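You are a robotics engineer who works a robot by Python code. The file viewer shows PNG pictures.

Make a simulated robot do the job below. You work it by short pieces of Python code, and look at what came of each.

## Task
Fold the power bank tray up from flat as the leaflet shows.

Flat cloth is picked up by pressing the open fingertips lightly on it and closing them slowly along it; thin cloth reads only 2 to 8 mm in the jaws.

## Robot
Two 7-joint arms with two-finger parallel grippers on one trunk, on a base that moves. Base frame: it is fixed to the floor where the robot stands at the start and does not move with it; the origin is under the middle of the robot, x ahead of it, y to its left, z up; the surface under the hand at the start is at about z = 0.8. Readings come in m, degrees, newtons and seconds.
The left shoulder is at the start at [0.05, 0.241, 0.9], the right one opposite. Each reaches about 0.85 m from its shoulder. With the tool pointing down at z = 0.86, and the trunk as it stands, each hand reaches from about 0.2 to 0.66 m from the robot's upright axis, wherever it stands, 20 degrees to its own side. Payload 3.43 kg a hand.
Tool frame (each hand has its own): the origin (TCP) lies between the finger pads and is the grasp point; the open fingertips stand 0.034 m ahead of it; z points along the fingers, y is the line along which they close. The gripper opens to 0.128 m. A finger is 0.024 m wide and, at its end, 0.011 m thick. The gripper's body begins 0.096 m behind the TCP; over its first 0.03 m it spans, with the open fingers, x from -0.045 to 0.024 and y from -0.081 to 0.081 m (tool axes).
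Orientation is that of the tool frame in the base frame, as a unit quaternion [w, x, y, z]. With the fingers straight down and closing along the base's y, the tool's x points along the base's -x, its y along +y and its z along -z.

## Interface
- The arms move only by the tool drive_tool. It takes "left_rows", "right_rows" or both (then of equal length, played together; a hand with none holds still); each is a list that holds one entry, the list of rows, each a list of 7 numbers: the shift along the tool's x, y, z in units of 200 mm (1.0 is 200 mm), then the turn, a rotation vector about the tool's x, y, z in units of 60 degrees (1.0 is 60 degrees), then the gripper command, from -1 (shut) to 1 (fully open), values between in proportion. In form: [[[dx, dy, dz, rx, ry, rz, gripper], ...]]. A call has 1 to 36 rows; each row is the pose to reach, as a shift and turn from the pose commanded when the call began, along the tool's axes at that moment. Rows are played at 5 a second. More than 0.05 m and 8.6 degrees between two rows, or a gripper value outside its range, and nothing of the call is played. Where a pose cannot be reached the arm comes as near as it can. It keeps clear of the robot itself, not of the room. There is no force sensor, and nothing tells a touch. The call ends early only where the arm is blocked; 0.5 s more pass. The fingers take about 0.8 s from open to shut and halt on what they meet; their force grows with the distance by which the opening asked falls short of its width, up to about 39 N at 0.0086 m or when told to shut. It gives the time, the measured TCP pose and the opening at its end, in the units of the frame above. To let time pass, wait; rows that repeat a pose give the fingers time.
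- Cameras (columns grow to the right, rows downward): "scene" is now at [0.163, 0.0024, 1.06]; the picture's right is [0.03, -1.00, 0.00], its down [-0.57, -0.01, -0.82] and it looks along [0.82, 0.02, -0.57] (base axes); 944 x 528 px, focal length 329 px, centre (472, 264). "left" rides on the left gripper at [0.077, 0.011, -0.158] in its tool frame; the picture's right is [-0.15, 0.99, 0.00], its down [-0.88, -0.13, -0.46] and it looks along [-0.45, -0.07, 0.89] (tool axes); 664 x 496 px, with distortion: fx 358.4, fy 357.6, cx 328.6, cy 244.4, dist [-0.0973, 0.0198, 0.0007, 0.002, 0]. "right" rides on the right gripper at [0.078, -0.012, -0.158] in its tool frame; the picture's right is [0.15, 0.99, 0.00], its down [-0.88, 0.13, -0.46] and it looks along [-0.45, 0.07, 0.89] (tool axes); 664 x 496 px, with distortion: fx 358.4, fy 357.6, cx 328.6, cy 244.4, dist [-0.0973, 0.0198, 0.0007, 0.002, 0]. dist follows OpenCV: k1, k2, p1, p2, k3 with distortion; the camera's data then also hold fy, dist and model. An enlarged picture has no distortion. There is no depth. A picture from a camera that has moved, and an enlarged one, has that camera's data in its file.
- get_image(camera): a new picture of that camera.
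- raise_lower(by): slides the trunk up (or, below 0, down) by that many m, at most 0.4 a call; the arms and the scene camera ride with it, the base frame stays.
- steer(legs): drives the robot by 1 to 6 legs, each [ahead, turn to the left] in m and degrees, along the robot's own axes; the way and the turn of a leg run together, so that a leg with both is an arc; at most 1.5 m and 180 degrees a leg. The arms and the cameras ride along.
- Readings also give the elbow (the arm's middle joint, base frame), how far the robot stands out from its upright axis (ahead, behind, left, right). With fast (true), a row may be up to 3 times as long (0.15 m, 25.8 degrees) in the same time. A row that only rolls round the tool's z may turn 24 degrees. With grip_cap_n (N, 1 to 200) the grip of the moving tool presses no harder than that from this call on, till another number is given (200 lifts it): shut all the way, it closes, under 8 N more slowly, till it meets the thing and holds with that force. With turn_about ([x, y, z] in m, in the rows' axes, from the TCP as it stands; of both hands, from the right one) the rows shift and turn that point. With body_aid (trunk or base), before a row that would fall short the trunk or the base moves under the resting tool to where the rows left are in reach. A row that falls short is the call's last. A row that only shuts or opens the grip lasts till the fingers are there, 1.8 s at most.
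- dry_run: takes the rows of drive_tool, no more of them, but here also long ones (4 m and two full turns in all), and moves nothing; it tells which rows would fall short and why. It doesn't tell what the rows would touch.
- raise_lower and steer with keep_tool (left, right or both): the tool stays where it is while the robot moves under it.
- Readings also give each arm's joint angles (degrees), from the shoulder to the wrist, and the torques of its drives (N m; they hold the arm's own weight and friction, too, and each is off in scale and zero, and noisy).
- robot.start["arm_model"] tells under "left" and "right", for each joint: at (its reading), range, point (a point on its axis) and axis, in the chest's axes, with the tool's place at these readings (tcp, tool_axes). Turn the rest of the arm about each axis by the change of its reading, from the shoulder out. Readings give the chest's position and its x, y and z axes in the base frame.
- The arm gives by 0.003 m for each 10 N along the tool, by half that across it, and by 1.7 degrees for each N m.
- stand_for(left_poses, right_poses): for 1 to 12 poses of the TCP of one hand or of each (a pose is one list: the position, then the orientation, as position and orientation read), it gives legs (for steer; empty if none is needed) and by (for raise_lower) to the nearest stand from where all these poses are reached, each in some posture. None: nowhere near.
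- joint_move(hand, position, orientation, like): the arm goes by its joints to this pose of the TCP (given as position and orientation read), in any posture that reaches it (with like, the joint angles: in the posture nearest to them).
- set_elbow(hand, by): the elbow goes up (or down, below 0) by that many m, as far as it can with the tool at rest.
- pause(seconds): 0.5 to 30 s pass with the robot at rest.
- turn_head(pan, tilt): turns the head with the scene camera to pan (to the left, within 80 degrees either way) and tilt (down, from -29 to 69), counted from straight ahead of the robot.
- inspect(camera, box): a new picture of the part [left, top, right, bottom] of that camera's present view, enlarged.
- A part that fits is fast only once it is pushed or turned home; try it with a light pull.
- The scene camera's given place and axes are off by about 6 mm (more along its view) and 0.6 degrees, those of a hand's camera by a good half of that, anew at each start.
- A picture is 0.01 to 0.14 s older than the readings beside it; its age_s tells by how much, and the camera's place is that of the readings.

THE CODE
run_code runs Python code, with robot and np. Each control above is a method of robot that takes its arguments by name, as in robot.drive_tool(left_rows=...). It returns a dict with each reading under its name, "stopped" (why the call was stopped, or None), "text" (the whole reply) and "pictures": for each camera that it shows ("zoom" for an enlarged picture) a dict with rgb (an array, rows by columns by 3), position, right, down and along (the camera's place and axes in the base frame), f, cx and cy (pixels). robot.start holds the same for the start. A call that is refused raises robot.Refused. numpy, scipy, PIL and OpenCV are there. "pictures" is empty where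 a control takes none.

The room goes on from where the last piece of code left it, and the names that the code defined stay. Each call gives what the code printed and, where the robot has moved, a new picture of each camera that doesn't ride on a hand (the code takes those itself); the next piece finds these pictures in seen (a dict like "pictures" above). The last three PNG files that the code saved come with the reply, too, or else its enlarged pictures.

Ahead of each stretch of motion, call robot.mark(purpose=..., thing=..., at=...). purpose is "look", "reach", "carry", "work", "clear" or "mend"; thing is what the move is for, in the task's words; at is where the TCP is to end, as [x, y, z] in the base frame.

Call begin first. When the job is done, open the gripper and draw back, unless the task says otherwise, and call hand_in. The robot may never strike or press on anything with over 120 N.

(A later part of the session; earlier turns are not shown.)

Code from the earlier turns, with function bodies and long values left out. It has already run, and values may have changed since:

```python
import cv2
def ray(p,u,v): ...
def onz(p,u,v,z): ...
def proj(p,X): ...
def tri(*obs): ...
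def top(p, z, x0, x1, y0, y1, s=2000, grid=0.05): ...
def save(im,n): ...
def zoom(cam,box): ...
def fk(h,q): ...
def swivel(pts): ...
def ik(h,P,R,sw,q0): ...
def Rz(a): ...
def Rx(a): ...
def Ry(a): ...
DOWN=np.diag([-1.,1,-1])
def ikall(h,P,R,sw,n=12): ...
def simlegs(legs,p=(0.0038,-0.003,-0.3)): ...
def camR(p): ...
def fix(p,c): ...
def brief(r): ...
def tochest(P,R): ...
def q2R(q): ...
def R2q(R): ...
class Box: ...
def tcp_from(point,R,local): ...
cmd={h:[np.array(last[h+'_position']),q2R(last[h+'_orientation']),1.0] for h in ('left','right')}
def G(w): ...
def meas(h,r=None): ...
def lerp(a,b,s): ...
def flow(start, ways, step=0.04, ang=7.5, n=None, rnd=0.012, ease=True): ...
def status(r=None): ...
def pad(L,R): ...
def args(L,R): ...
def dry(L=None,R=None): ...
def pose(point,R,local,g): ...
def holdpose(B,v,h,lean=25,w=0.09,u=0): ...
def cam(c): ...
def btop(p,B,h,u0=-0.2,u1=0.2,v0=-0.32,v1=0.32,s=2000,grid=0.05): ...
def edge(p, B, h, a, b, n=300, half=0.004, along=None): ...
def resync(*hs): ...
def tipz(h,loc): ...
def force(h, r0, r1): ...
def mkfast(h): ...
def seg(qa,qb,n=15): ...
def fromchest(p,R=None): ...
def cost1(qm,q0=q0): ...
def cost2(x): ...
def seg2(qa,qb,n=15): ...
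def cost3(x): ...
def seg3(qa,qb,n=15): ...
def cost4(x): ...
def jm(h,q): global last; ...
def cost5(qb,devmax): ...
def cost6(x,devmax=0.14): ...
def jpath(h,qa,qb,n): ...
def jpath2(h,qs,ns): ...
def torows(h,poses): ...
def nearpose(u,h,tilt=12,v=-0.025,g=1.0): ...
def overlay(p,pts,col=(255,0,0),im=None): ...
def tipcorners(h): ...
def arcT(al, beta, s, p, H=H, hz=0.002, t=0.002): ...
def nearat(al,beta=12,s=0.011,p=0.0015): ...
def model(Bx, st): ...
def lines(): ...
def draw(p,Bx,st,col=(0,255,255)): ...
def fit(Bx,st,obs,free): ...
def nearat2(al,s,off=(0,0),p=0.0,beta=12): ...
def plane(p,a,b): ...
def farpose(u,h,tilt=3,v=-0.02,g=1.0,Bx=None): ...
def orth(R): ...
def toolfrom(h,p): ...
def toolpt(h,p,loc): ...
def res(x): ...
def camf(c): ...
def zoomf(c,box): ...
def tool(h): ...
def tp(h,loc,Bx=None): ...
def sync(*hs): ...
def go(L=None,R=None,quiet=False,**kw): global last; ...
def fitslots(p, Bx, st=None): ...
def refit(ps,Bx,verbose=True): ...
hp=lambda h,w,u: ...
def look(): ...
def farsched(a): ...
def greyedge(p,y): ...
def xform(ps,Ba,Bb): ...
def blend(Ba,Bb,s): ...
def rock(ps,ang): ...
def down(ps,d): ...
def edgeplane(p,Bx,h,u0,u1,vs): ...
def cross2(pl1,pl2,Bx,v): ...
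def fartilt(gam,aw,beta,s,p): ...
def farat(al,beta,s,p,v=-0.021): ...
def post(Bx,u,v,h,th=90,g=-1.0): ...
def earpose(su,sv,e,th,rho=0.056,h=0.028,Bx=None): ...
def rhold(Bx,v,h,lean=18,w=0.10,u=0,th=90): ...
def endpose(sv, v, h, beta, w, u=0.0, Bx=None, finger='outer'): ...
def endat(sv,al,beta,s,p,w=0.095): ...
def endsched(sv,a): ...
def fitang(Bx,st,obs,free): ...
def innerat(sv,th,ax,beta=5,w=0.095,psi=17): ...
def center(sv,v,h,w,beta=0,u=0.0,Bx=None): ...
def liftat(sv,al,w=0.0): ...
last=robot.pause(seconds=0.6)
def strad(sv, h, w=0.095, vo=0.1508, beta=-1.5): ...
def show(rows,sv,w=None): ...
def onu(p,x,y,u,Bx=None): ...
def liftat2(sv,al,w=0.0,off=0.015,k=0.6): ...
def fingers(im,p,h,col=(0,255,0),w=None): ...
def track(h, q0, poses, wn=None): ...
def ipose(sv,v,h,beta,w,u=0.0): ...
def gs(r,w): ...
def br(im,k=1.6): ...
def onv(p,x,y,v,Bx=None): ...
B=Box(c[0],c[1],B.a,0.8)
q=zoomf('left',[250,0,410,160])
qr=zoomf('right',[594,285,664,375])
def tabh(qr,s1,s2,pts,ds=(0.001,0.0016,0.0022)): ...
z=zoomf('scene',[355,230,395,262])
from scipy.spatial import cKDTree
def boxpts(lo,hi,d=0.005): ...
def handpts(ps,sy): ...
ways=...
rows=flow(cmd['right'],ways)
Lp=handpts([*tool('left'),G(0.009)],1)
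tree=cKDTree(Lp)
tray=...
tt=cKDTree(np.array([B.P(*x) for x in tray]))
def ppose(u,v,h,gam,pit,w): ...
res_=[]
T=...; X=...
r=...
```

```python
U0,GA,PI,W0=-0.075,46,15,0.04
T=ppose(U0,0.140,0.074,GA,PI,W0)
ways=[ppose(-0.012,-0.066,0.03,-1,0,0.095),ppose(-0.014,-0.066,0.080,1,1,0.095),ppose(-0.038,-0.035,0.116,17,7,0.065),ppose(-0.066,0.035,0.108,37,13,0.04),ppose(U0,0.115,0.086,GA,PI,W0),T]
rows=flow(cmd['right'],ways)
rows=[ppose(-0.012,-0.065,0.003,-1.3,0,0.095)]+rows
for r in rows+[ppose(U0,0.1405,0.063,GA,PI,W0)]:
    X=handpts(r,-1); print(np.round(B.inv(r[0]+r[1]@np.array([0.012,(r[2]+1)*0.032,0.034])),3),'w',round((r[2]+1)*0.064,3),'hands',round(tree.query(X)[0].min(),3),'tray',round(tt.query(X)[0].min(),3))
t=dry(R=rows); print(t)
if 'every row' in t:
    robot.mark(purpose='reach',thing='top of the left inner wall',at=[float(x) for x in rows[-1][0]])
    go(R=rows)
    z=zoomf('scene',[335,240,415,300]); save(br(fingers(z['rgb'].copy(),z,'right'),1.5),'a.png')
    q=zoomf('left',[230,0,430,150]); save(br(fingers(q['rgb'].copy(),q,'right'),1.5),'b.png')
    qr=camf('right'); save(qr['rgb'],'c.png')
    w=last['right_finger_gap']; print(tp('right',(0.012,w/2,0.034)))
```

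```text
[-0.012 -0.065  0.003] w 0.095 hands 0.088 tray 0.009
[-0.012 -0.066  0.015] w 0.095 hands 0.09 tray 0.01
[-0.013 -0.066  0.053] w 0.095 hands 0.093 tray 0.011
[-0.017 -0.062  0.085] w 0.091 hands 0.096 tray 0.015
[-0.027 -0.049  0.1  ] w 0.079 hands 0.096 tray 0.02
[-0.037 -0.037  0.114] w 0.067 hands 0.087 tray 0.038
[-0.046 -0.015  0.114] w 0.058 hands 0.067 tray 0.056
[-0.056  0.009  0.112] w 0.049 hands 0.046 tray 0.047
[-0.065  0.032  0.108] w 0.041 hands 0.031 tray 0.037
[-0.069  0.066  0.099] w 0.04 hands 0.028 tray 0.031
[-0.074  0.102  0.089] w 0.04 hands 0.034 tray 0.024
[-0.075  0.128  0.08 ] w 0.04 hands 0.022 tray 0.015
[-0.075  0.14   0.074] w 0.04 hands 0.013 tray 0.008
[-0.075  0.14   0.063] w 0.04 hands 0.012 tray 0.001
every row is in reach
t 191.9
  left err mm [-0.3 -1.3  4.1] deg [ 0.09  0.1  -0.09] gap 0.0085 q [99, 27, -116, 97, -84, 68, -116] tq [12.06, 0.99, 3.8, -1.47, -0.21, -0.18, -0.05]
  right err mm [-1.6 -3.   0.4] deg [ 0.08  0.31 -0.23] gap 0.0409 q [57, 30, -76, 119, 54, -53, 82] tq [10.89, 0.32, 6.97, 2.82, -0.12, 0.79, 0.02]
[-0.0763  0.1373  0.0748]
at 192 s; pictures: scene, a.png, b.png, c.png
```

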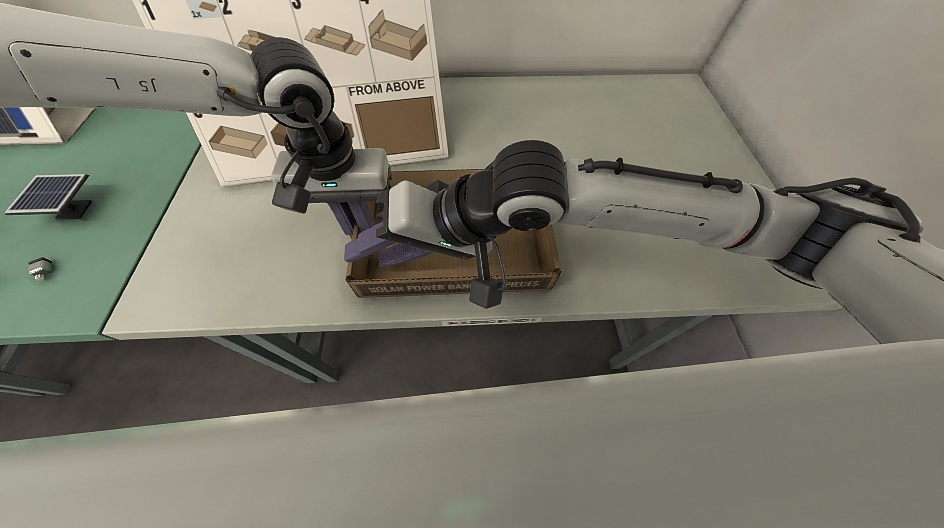

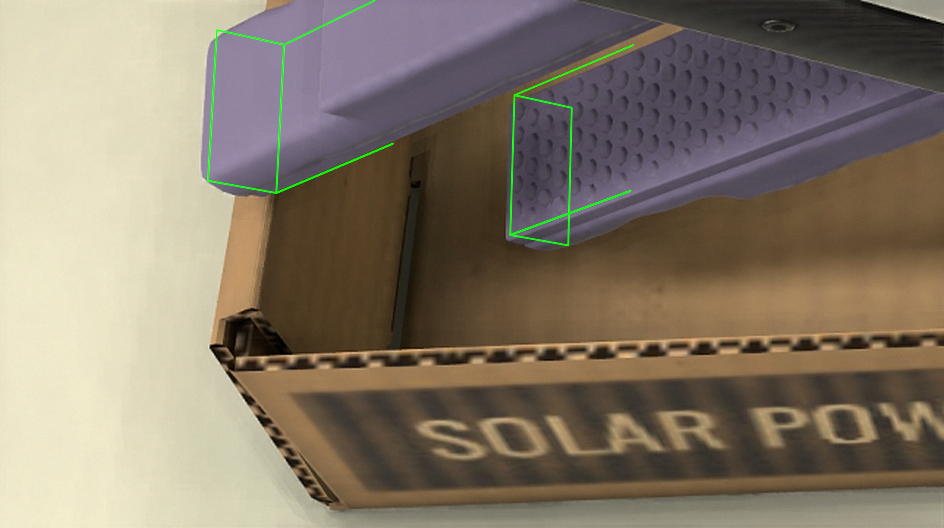

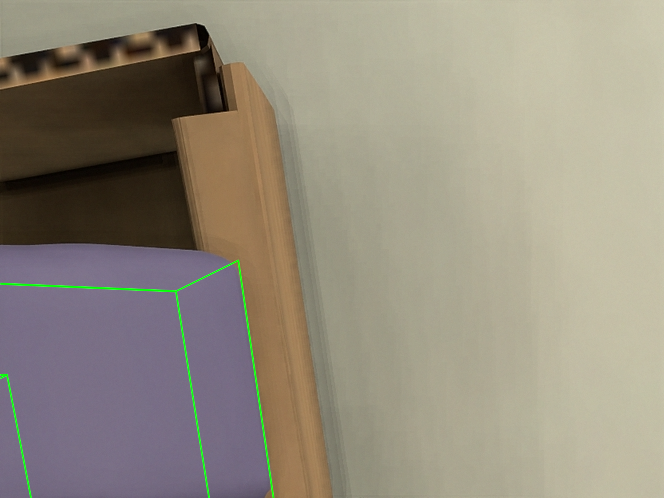

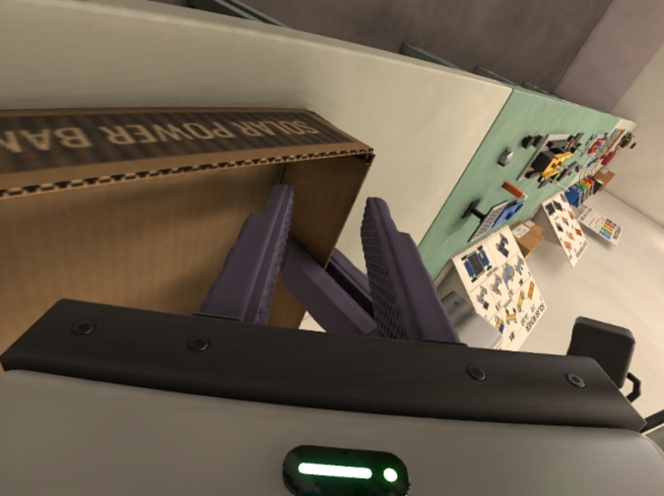

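```python
robot.mark(purpose='work',thing='top of the left inner wall',at=[float(x) for x in ppose(U0,0.1442,0.063,GA,PI,W0)[0]])
go(L=[gs(endpose(1,0.149,0.0015,0,0.0095),0.0)],grip_cap_n=8,quiet=True)
rows=[ppose(U0,0.1442,h,GA,PI,W0) for h in (0.071,0.067,0.0635,0.0605,0.058,0.0565)]
go(R=rows)
print([l for l in last['text'].split('\n') if not any(l.startswith(k) for k in ('left','right','t:','trunk','robot','stands','chest','head'))])
z=zoomf('scene',[335,240,415,300]); save(br(z['rgb'],1.7),'a.png')
q=zoomf('left',[230,0,430,150]); save(br(fingers(q['rgb'].copy(),q,'right'),1.5),'b.png')
qr=zoomf('right',[240,120,420,280]); save(br(qr['rgb'],1.8),'c.png')
w=last['right_finger_gap']; print(tp('right',(0.012,w/2,0.034)))
```

```text
t 194.0
  left err mm [ 1.4 -1.8  2.6] deg [ 0.28  0.03 -0.04] gap 0.0086 q [99, 27, -116, 97, -84, 68, -116] tq [13.2, 1.03, 4.7, -1.03, 0.09, -0.29, -0.06]
  right err mm [-1.3  0.2  5.7] deg [ 0.88  0.15 -0.16] gap 0.0415 q [55, 29, -77, 118, 52, -51, 82] tq [8.35, 1.43, 3.07, 1.28, 0.0, -0.75, -0.09]
[]
[-0.0764  0.1451  0.0633]
at 194 s; pictures: scene, a.png, b.png, c.png
```

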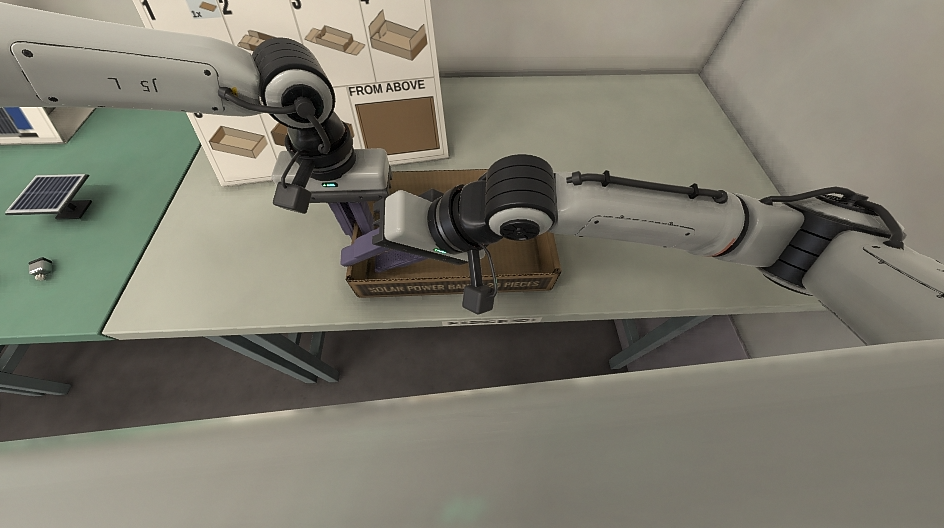

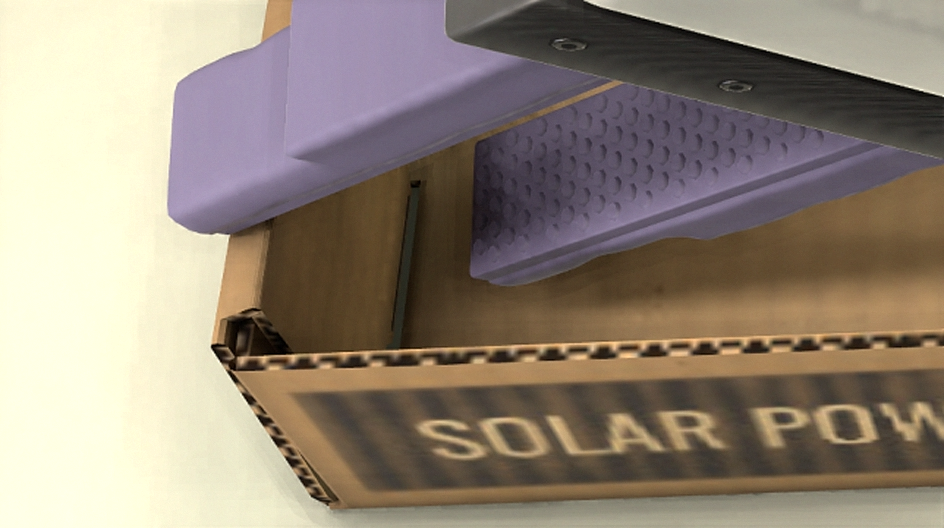

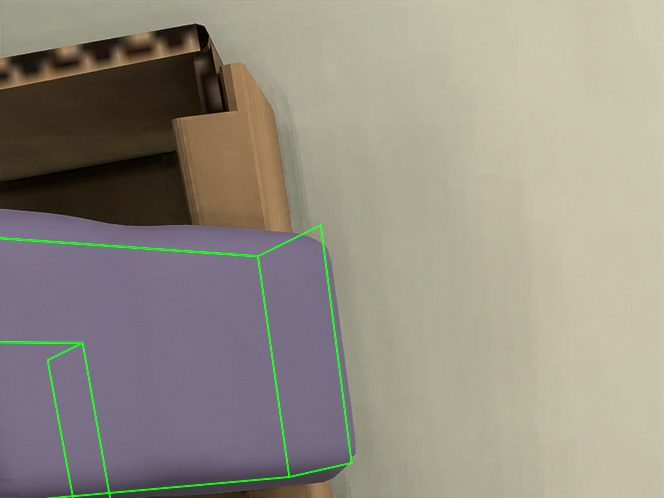

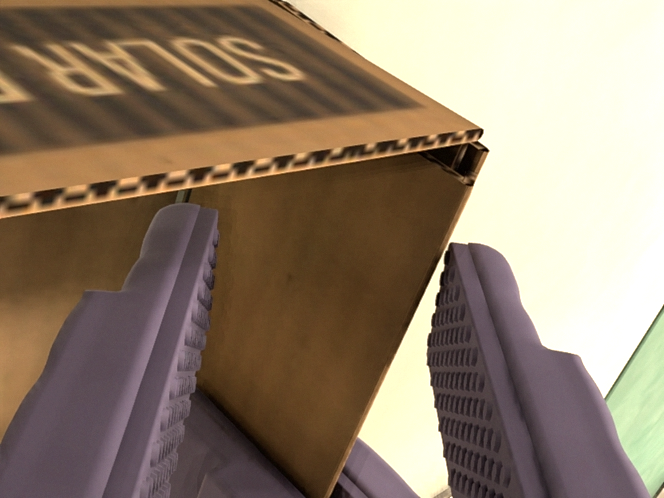

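```python
robot.mark(purpose='mend',thing='top of the left inner wall',at=[float(x) for x in ppose(U0,0.139,0.066,GA,PI,W0)[0]])
rows=[ppose(U0,v,h,GA,PI,W0) for v,h in ((0.1435,0.063),(0.1415,0.069),(0.1385,0.0695),(0.1385,0.0665))]
go(R=rows)
z=zoomf('scene',[335,240,415,300]); save(br(fingers(z['rgb'].copy(),z,'right'),1.7),'a.png')
q=zoomf('left',[230,0,430,150]); save(br(fingers(q['rgb'].copy(),q,'right'),1.5),'b.png')
qr=zoomf('right',[320,130,420,240]); save(br(qr['rgb'],1.6),'c.png')
w=last['right_finger_gap']; print(tp('right',(0.012,w/2,0.034)))
```

```text
t 195.4
  left err mm [ 1.5 -1.8  2.5] deg [ 0.22 -0.07 -0.04] gap 0.0088 q [99, 27, -116, 97, -84, 68, -116] tq [13.53, 1.18, 4.56, -1.09, -0.21, -0.49, -0.05]
  right err mm [-1.7 -0.9  1.1] deg [ 0.15  0.4  -0.32] gap 0.0407 q [57, 30, -77, 119, 53, -52, 83] tq [11.09, -0.38, 7.21, 2.47, -0.12, 0.73, 0.08]
[-0.0766  0.1377  0.068 ]
at 195 s; pictures: scene, a.png, b.png, c.png
```

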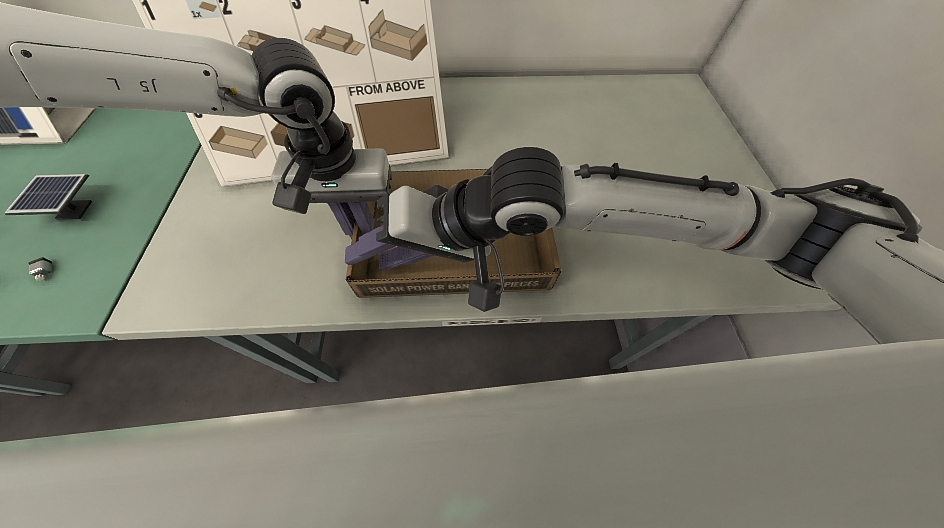

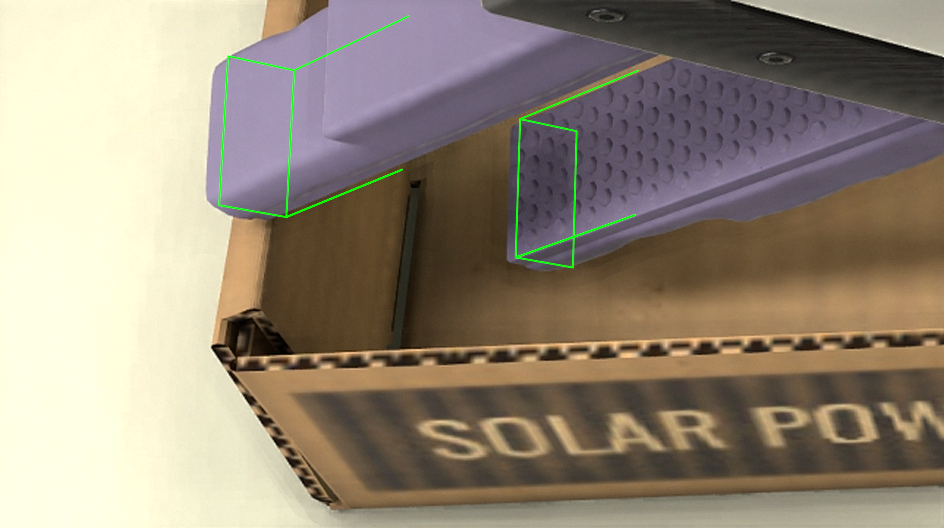

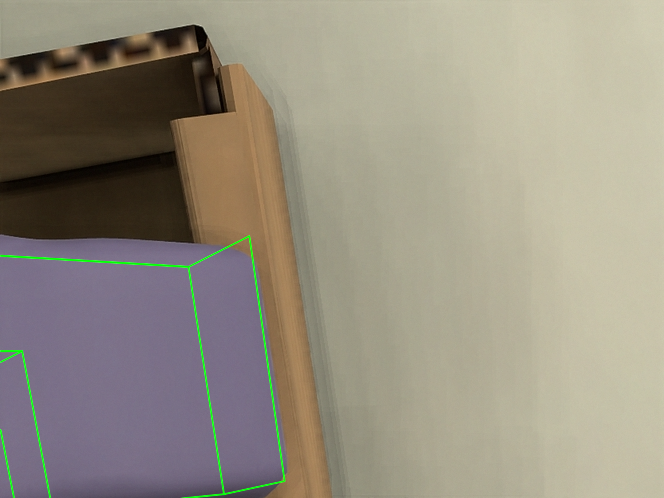

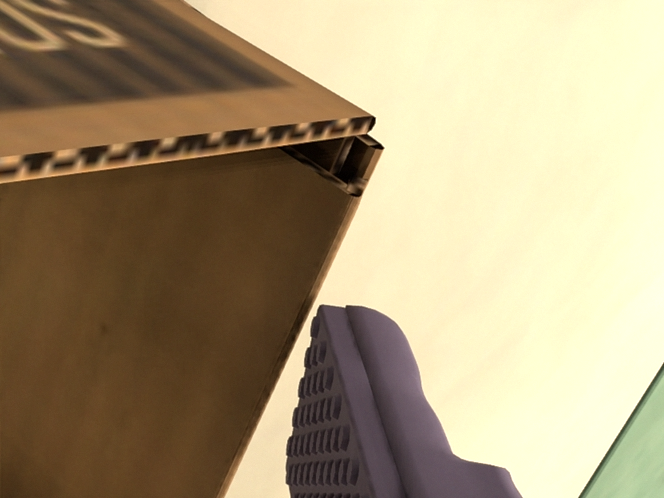

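```python
CH=np.array(last['chest position']); CA=np.array(last['chest axes']).T
q0=np.array(last['right_joint angles'],float)
def cpt(q):
    p_,r_,_=fk('right',q); return B.R.T@(CA@(p_+r_@np.array([0.012,0.02,0.034])))
J=np.array([(cpt(q0+np.eye(7)[i]*0.01)-cpt(q0))/np.radians(0.01) for i in range(7)]).T
t0=(np.array([11.09,-0.38,7.21,2.47,-0.12,0.73,0.08])+np.array([10.89,0.32,6.97,2.82,-0.12,0.79,0.02]))/2
t1=np.array([8.35,1.43,3.07,1.28,0.0,-0.75,-0.09])
F,*_=np.linalg.lstsq(J.T,t1-t0,rcond=None); print('force on the tray (u,v,h)',F,'res',J.T@F-(t1-t0))
print(np.round(J,3))
```

```text
force on the tray (u,v,h) [-1.1411 -0.6094 -7.7394] res [-0.255  -0.0498  0.3179 -0.081   0.2406 -0.1812  0.0115]
[[ 0.282  0.324  0.31  -0.42  -0.2   -0.018  0.017]
 [ 0.015 -0.415  0.064  0.122  0.016  0.173  0.008]
 [ 0.331 -0.197  0.428  0.239 -0.018  0.208  0.013]]
at 195 s; pictures: none, as the robot has not moved
```

```python
robot.mark(purpose='work',thing='top of the left inner wall',at=[float(x) for x in ppose(U0,0.141,0.063,GA,PI,W0)[0]])
rows=[ppose(U0,v,h,GA,PI,W0) for v,h in ((0.1415,0.0682),(0.1413,0.0645),(0.1405,0.062))]
go(R=rows)
z=zoomf('scene',[335,240,415,300]); save(br(fingers(z['rgb'].copy(),z,'right'),1.7),'a.png')
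q=zoomf('left',[230,0,430,150]); save(br(fingers(q['rgb'].copy(),q,'right'),1.5),'b.png')
qr=zoomf('right',[320,130,420,240]); save(br(qr['rgb'],1.6),'c.png')
w=last['right_finger_gap']; print(tp('right',(0.012,w/2,0.034)))
```

```text
t 196.2
  left err mm [ 0.7 -1.4  2.8] deg [ 0.17 -0.12 -0.09] gap 0.0088 q [99, 27, -116, 97, -84, 68, -116] tq [12.7, 0.58, 4.95, -1.47, 0.18, -0.08, -0.12]
  right err mm [-1.6  2.2  3.4] deg [ 0.34  0.38 -0.16] gap 0.041 q [56, 30, -78, 118, 53, -51, 83] tq [10.49, 0.74, 6.35, 1.48, -0.19, 0.21, -0.01]
[-0.0769  0.143   0.0661]
at 196 s; pictures: scene, a.png, b.png, c.png
```

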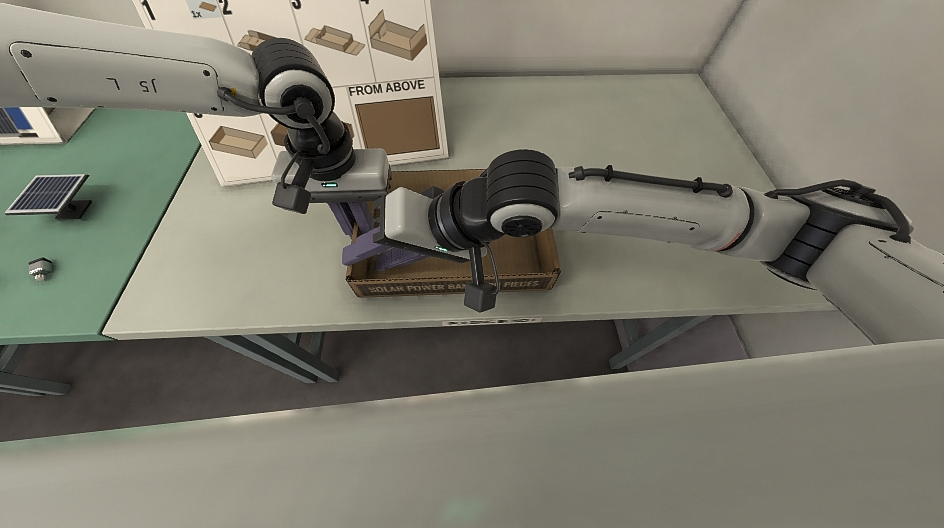

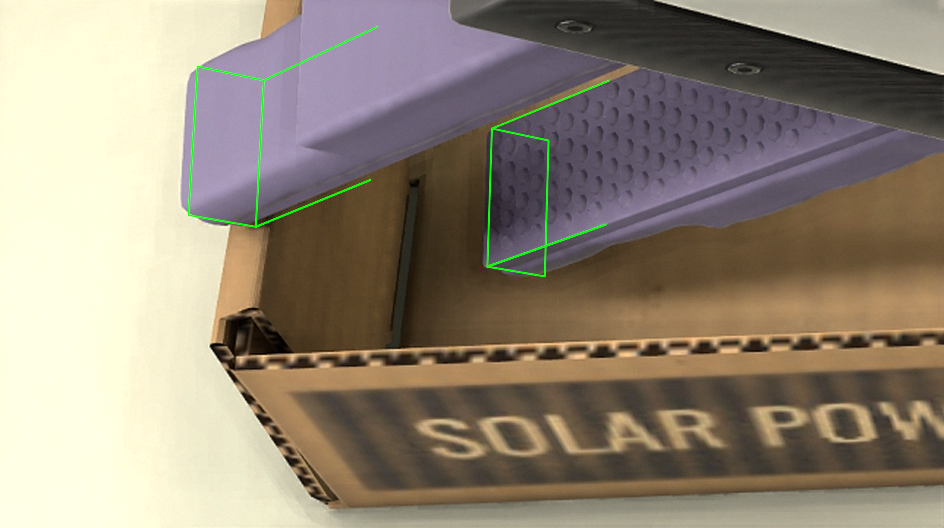

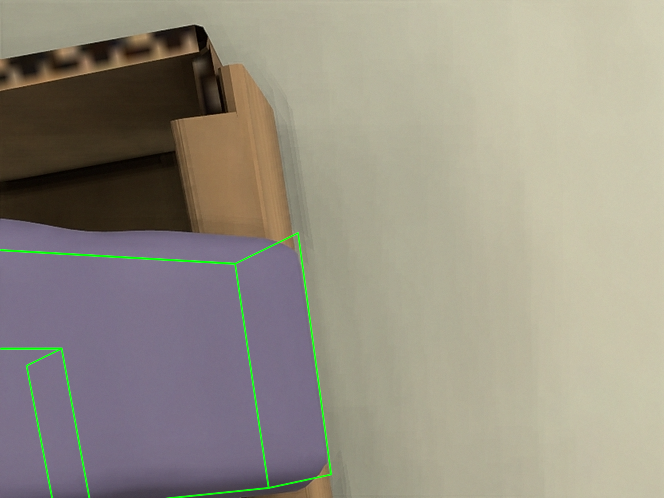

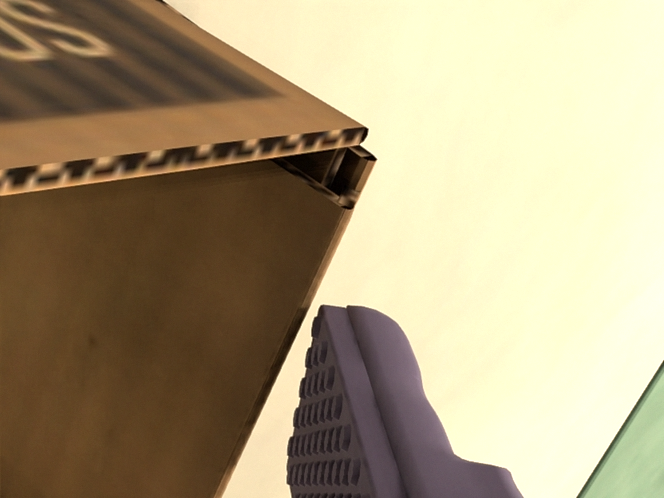

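```python
go(L=[list(cmd['left'])],grip_cap_n=4,quiet=True)
rows=[ppose(U0,v,h,GA,PI,W0) for v,h in ((0.1375,0.064),(0.136,0.0625),(0.1345,0.059))]
go(R=rows)
def look3():
    global z,q,qr
    z=zoomf('scene',[335,240,415,300]); save(br(z['rgb'],1.7),'a.png')
    q=zoomf('left',[230,0,430,150]); save(br(fingers(q['rgb'].copy(),q,'right'),1.5),'b.png')
    qr=zoomf('right',[320,130,420,240]); save(br(qr['rgb'],1.6),'c.png')
    w=last['right_finger_gap']; print(tp('right',(0.012,w/2,0.034)))
    print('F',np.linalg.lstsq(J.T,np.array(last['right_joint torques'])-t0,rcond=None)[0])
look3()
```

```text
t 198.0
  left err mm [ 0.8 -1.9  2.9] deg [ 0.06 -0.13  0.11] gap 0.0092 q [99, 27, -116, 97, -84, 68, -116] tq [13.12, 1.17, 4.96, -1.26, -0.06, -0.25, -0.11]
  right err mm [ 0.1 -0.7  3.5] deg [ 0.49  0.26 -0.34] gap 0.0411 q [56, 31, -78, 119, 53, -50, 82] tq [9.67, -0.26, 4.63, 2.18, -0.03, -0.01, 0.04]
[-0.0748  0.1343  0.0633]
F [-0.827   1.9023 -4.6396]
at 198 s; pictures: scene, a.png, b.png, c.png
```

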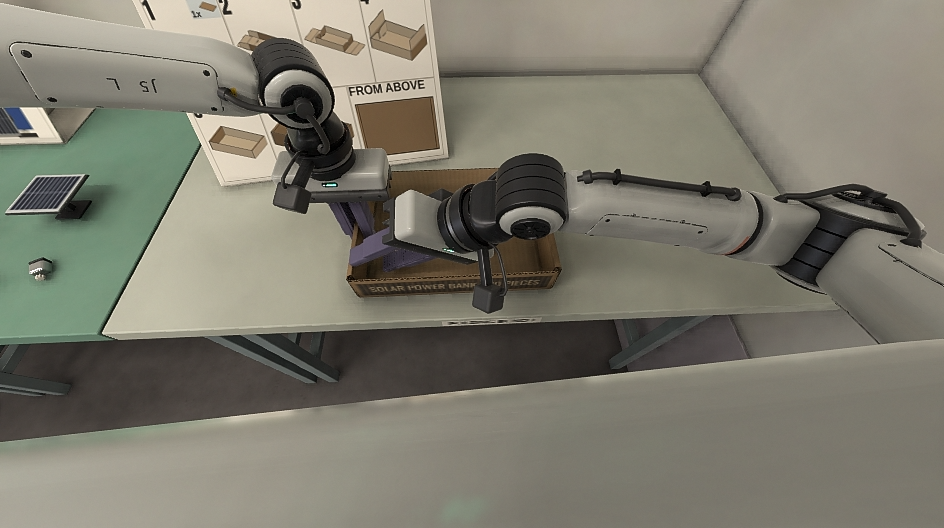

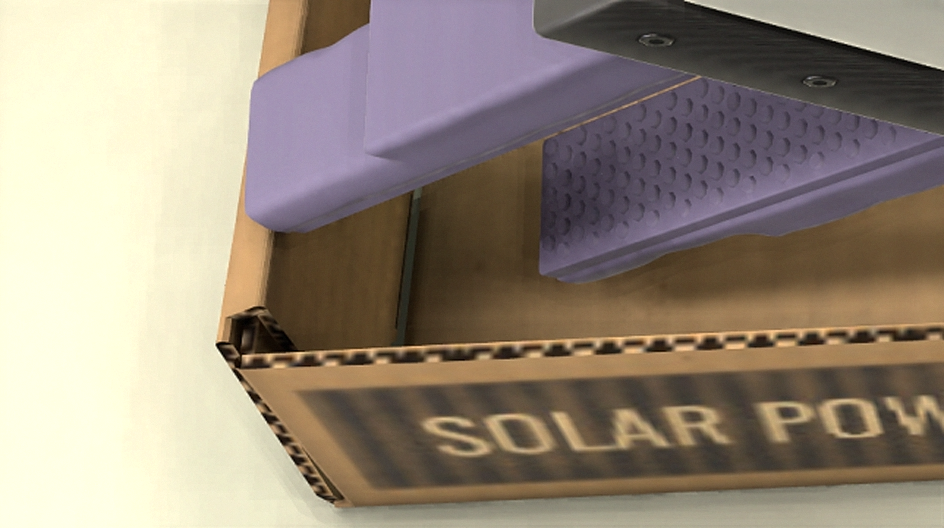

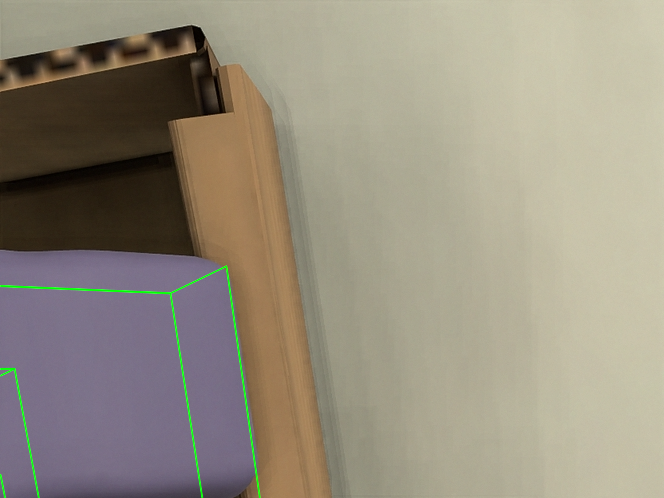

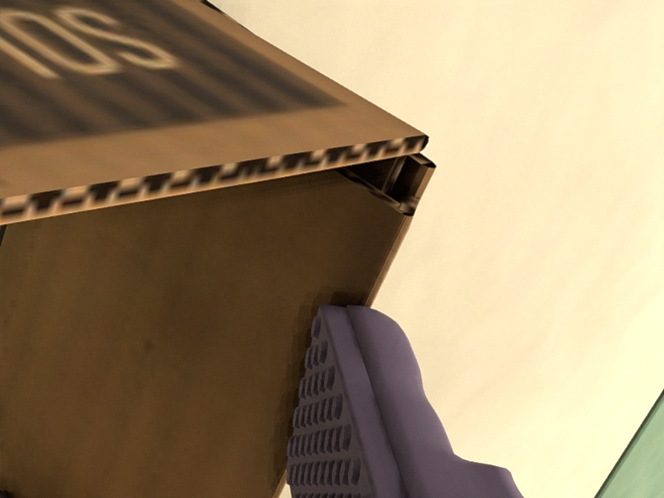

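```python
z=zoomf('scene',[260,120,440,240]); qr=zoomf('right',[440,260,664,420])
def drawpts(im,p,X,col):
    uv=proj(p,X)
    for a in uv:
        if np.isfinite(a).all() and 0<=a[0]<im.shape[1] and 0<=a[1]<im.shape[0]: im[int(a[1]),int(a[0])]=col
    return im
def wire(im,p,ps,lo,hi,col):
    P,Rr=ps[:2]; C=np.array([[x,y,zz] for x in (lo[0],hi[0]) for y in (lo[1],hi[1]) for zz in (lo[2],hi[2])])
    for i in range(8):
        for j in range(i):
            if bin(i^j).count('1')==1:
                uv=proj(p,P+C[[i,j]]@Rr.T); cv2.line(im,tuple(np.round(uv[0]).astype(int).tolist()),tuple(np.round(uv[1]).astype(int).tolist()),col,1,cv2.LINE_AA)
    return im
for p_,nm in ((z,'a.png'),(qr,'b.png')):
    im=p_['rgb'].copy()
    wire(im,p_,tool('left'),(0.06,-0.008,-0.195),(0.105,0.03,-0.15),(0,255,0))
    wire(im,p_,tool('left'),(-0.045,-0.081,-0.15),(0.024,0.081,-0.096),(255,255,0))
    if nm=='a.png': wire(im,p_,tool('right'),(-0.045,-0.081,-0.15),(0.024,0.081,-0.096),(0,255,255))
    save(im,nm)
```

```text
at 198 s; pictures: a.png, b.png
```

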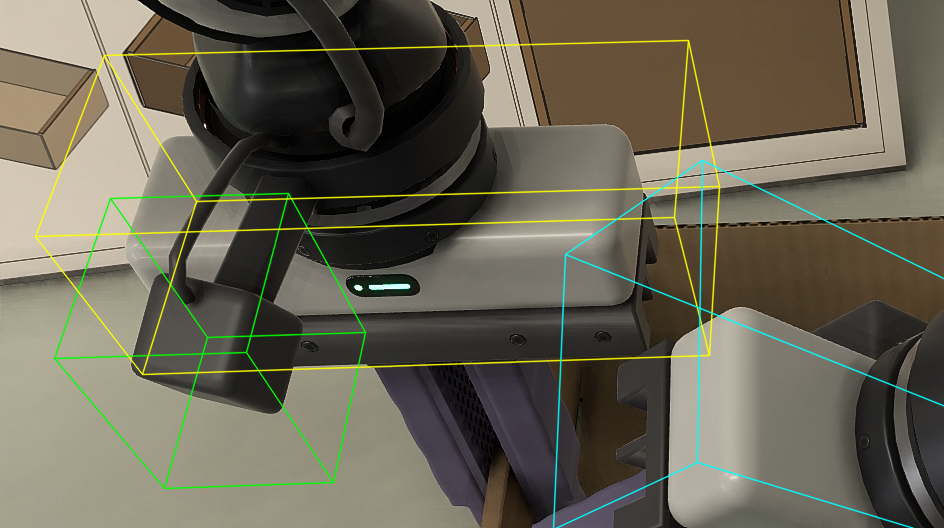

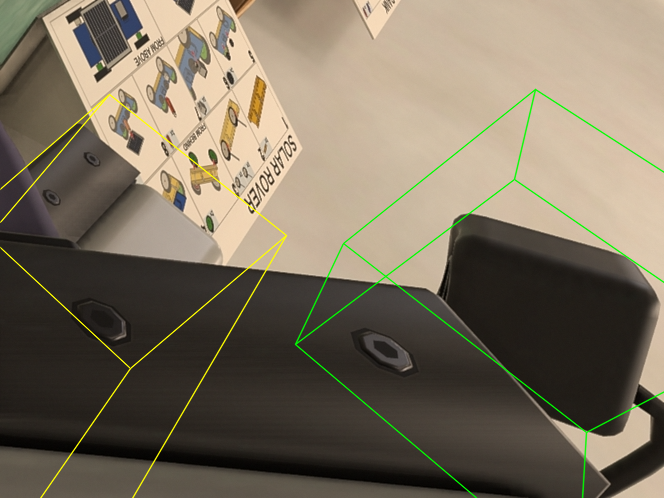

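```python
def cyl(r,z0,z1):
    a=np.linspace(0,2*np.pi,50); zz=np.arange(z0,z1,0.005); return np.array([[r*np.cos(t),r*np.sin(t),k] for t in a for k in zz])
CY=np.vstack([cyl(0.042,-0.2,-0.14),cyl(0.058,-0.35,-0.2)])
def handpts(ps,sy):
    P,Rr,g=ps; w=(g+1)/2*0.128; ys=sorted((sy*-0.006,sy*0.029))
    L=[boxpts((-0.045,-0.069,-0.146),(0.024,0.069,-0.096)),CY,boxpts((0.06,ys[0],-0.193),(0.102,ys[1],-0.15)),boxpts((0.03,ys[0],-0.195),(0.08,ys[1],-0.165))]
    for s in (1,-1):
        a,b=sorted((s*w/2,s*(w/2+0.011))); L.append(boxpts((-0.012,a,0.004),(0.012,b,0.034),0.003))
        a,b=sorted((s*w/2,s*(w/2+0.02))); L.append(boxpts((-0.013,a,-0.096),(0.013,b,0.004)))
        a,b=sorted((s*w/2,s*max(w/2+0.02,0.075))); L.append(boxpts((-0.025,a,-0.115),(0.02,b,-0.09)))
    return P+np.vstack(L)@Rr.T
tree=cKDTree(handpts([*tool('left'),G(0.009)],1))
for u0 in (-0.075,):
  for pit in (5,10,15):
    for gam in (15,20,25,30):
      for w in (0.09,0.12):
        T=ppose(u0,0.1385,0.061,gam,pit,w); X=handpts(T,-1); d,i=tree.query(X); k=d.argmin()
        far=np.linalg.norm(X-B.P(u0,0.1405,0.063),axis=1)>0.035
        print(pit,gam,w,'hands',round(d[k],3),'tray',round(tt.query(X[far])[0].min(),3),'low',round(X[:,2].min()-0.8,3),np.round(B.inv(X[k]),3).tolist())
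```

```text
5 15 0.09 hands 0.0 tray 0.016 low 0.035 [-0.029, 0.113, 0.193]
5 15 0.12 hands 0.001 tray 0.016 low 0.027 [-0.029, 0.114, 0.193]
5 20 0.09 hands 0.001 tray 0.016 low 0.027 [-0.029, 0.112, 0.194]
5 20 0.12 hands 0.005 tray 0.016 low 0.016 [-0.028, 0.074, 0.18]
5 25 0.09 hands 0.005 tray 0.016 low 0.018 [-0.028, 0.073, 0.178]
5 25 0.12 hands 0.005 tray 0.016 low 0.006 [-0.028, 0.073, 0.179]
5 30 0.09 hands 0.005 tray 0.016 low 0.011 [-0.028, 0.072, 0.177]
5 30 0.12 hands 0.005 tray 0.016 low -0.004 [-0.028, 0.072, 0.178]
10 15 0.09 hands 0.001 tray 0.015 low 0.035 [-0.085, 0.135, 0.189]
10 15 0.12 hands 0.007 tray 0.015 low 0.028 [-0.049, 0.102, 0.239]
10 20 0.09 hands 0.007 tray 0.015 low 0.027 [-0.049, 0.101, 0.24]
10 20 0.12 hands 0.015 tray 0.015 low 0.017 [-0.041, 0.102, 0.194]
10 25 0.09 hands 0.014 tray 0.015 low 0.019 [-0.041, 0.105, 0.197]
10 25 0.12 hands 0.015 tray 0.015 low 0.006 [-0.038, 0.073, 0.182]
10 30 0.09 hands 0.015 tray 0.015 low 0.011 [-0.038, 0.072, 0.181]
10 30 0.12 hands 0.015 tray 0.015 low -0.004 [-0.038, 0.072, 0.181]
15 15 0.09 hands 0.001 tray 0.015 low 0.036 [-0.092, 0.135, 0.189]
15 15 0.12 hands 0.01 tray 0.015 low 0.028 [-0.082, 0.127, 0.184]
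15 20 0.09 hands 0.012 tray 0.015 low 0.028 [-0.091, 0.124, 0.188]
15 20 0.12 hands 0.021 tray 0.015 low 0.018 [-0.082, 0.116, 0.183]
15 25 0.09 hands 0.023 tray 0.015 low 0.02 [-0.086, 0.113, 0.187]
15 25 0.12 hands 0.026 tray 0.015 low 0.008 [-0.049, 0.069, 0.183]
15 30 0.09 hands 0.026 tray 0.015 low 0.012 [-0.049, 0.072, 0.184]
15 30 0.12 hands 0.026 tray 0.015 low -0.002 [-0.049, 0.072, 0.184]
at 198 s; pictures: none, as the robot has not moved
```

```python
st=((0.133,0.070,45,0.04,0.06),(0.130,0.078,39,0.055,0.085),(0.131,0.080,32,0.08,0.11),(0.133,0.078,26,0.105,0.12),(0.135,0.074,22,0.12,0.12),(0.1358,0.070,21,0.12,0.12),(0.1358,0.067,21,0.12,0.12))
rows=[gs(ppose(U0,v,h,ga,PI,w),wc) for v,h,ga,w,wc in st]
for r in rows:
    X=handpts(r,-1); print('hands',round(tree.query(X)[0].min(),3),'low',round(X[:,2].min()-0.8,3))
t=dry(R=rows+[ppose(U0,0.135,0.05,21,PI,0.12)]); print(t)
if 'every row' in t:
    robot.mark(purpose='mend',thing='top of the left inner wall',at=[float(x) for x in rows[-1][0]])
    go(R=rows)
    q0=np.array(last['right_joint angles'],float); CH=np.array(last['chest position']); CA=np.array(last['chest axes']).T
    def cpt(q):
        p_,r_,_=fk('right',q); return B.R.T@(CA@(p_+r_@np.array([0.012,0.06,0.034])))
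    J=np.array([(cpt(q0+np.eye(7)[i]*0.01)-cpt(q0))/np.radians(0.01) for i in range(7)]).T; t0=np.array(last['right_joint torques'])
    def look3():
        global z,q,qr
        z=zoomf('scene',[335,240,415,300]); save(br(z['rgb'],1.7),'a.png')
        q=zoomf('left',[230,0,430,150]); save(br(fingers(q['rgb'].copy(),q,'right'),1.5),'b.png')
        qr=zoomf('right',[330,120,500,260]); save(br(qr['rgb'],1.6),'c.png')
        w=last['right_finger_gap']; print(tp('right',(0.012,w/2,0.034)))
        print('F',np.linalg.lstsq(J.T,np.array(last['right_joint torques'])-t0,rcond=None)[0])
    look3()
```

```text
hands 0.03 low 0.028
hands 0.032 low 0.029
hands 0.025 low 0.026
hands 0.022 low 0.026
hands 0.023 low 0.027
hands 0.022 low 0.025
hands 0.023 low 0.022
every row is in reach
t 199.9
  left err mm [ 0.8 -1.9  2.9] deg [ 0.09 -0.14  0.12] gap 0.0091 q [99, 27, -116, 97, -84, 68, -116] tq [13.43, 1.23, 4.63, -1.09, -0.4, -0.37, 0.01]
  right err mm [-1.3 -0.2  0.7] deg [ 0.07  0.35 -0.33] gap 0.12 q [68, 20, -80, 118, 56, -81, 94] tq [11.45, -0.97, 7.37, 1.46, -0.26, 0.38, 0.08]
[-0.076   0.1356  0.0678]
F [0. 0. 0.]
at 200 s; pictures: scene, a.png, b.png, c.png
```

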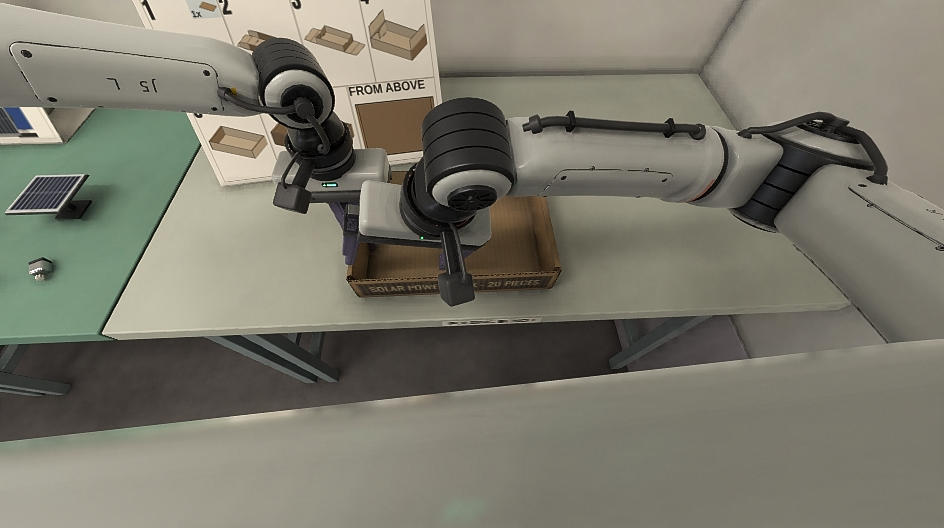

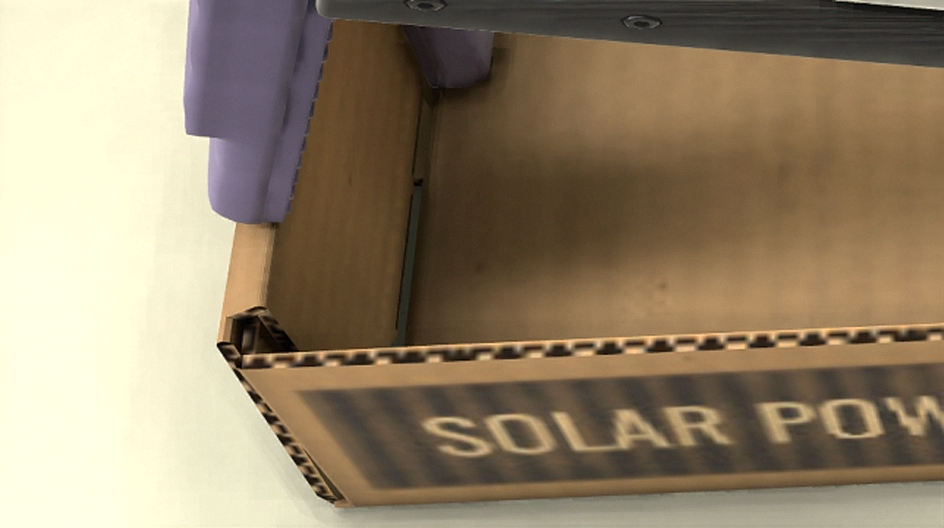

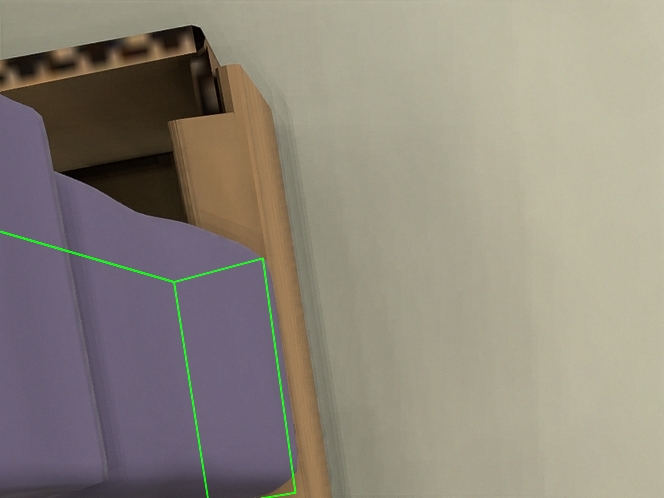

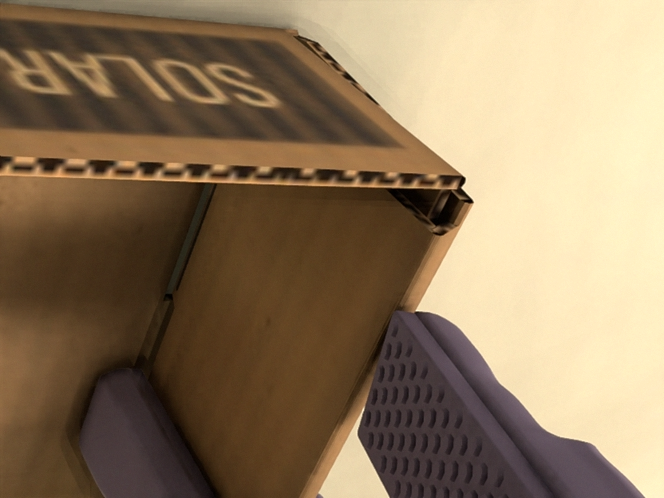

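```python
robot.mark(purpose='work',thing='top of the left inner wall',at=[float(x) for x in ppose(U0,0.135,0.062,21,PI,0.12)[0]])
rows=[ppose(U0,v,h,21,PI,0.12) for v,h in ((0.1358,0.064),(0.1356,0.061),(0.1353,0.058),(0.135,0.0555))]
go(R=rows)
look3()
```

```text
t 201.0
  left err mm [ 0.8 -1.8  2.8] deg [ 0.01 -0.15  0.12] gap 0.0092 q [99, 27, -116, 97, -84, 67, -116] tq [13.4, 0.47, 4.6, -0.65, -0.01, -0.09, -0.03]
  right err mm [-1.3  0.7  7.3] deg [ 1.88  0.11 -0.08] gap 0.1206 q [68, 22, -81, 118, 55, -78, 94] tq [7.73, 0.82, 1.25, 0.02, 0.07, -1.16, -0.19]
[-0.0764  0.1363  0.0652]
F [ -0.2564  -0.3917 -12.5116]
at 201 s; pictures: scene, a.png, b.png, c.png
```

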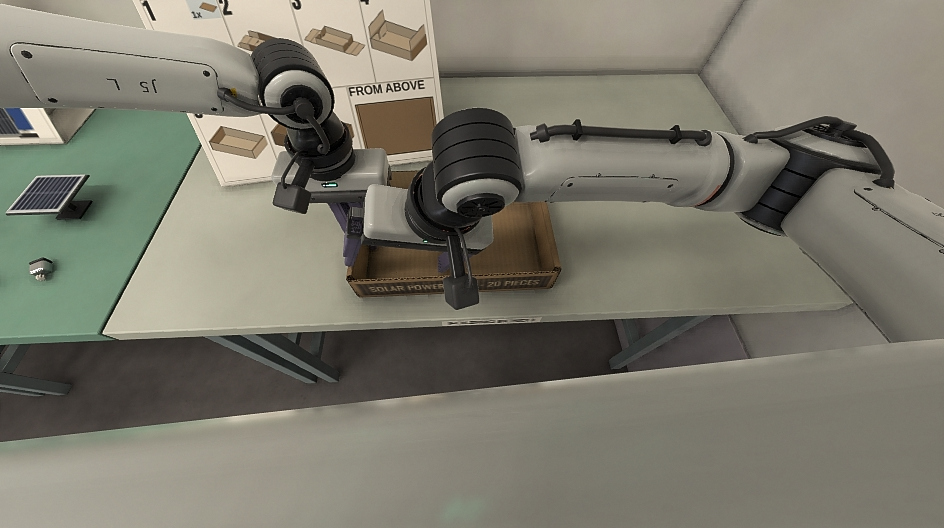

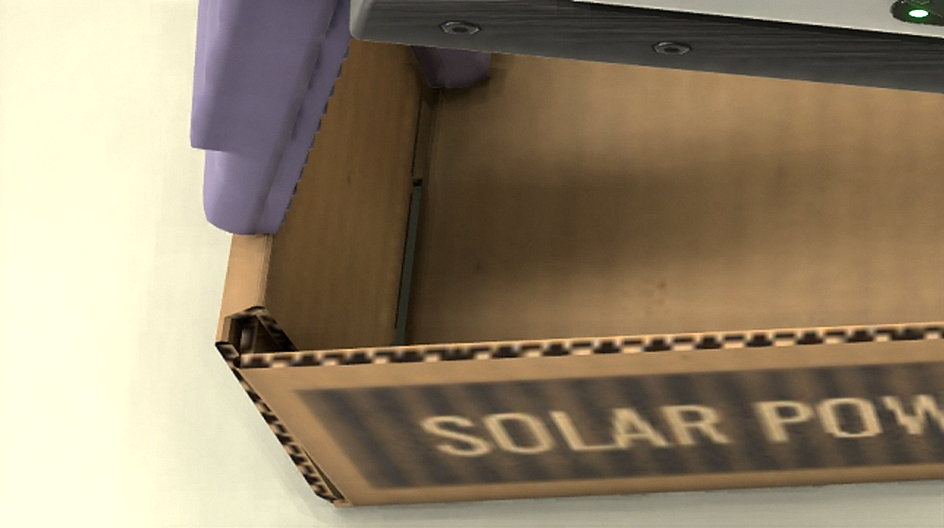

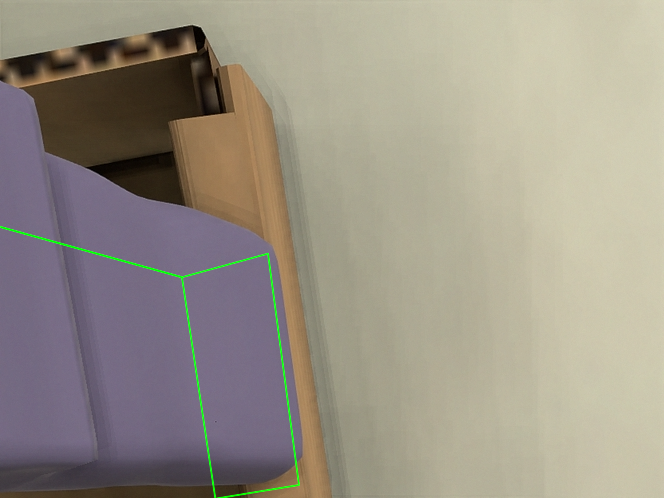

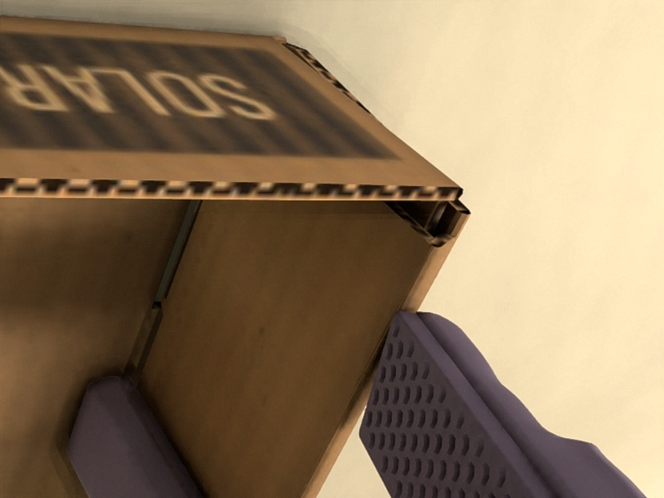

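```python
qr=zoomf('right',[335,170,395,235]); save(br(qr['rgb'],2.4),'a.png')
q2=zoomf('right',[420,165,480,200]); save(br(q2['rgb'],2.2),'b.png')
z=zoomf('scene',[358,250,388,280]); save(br(z['rgb'],2.6),'c.png')
```

```text
at 201 s; pictures: a.png, b.png, c.png
```

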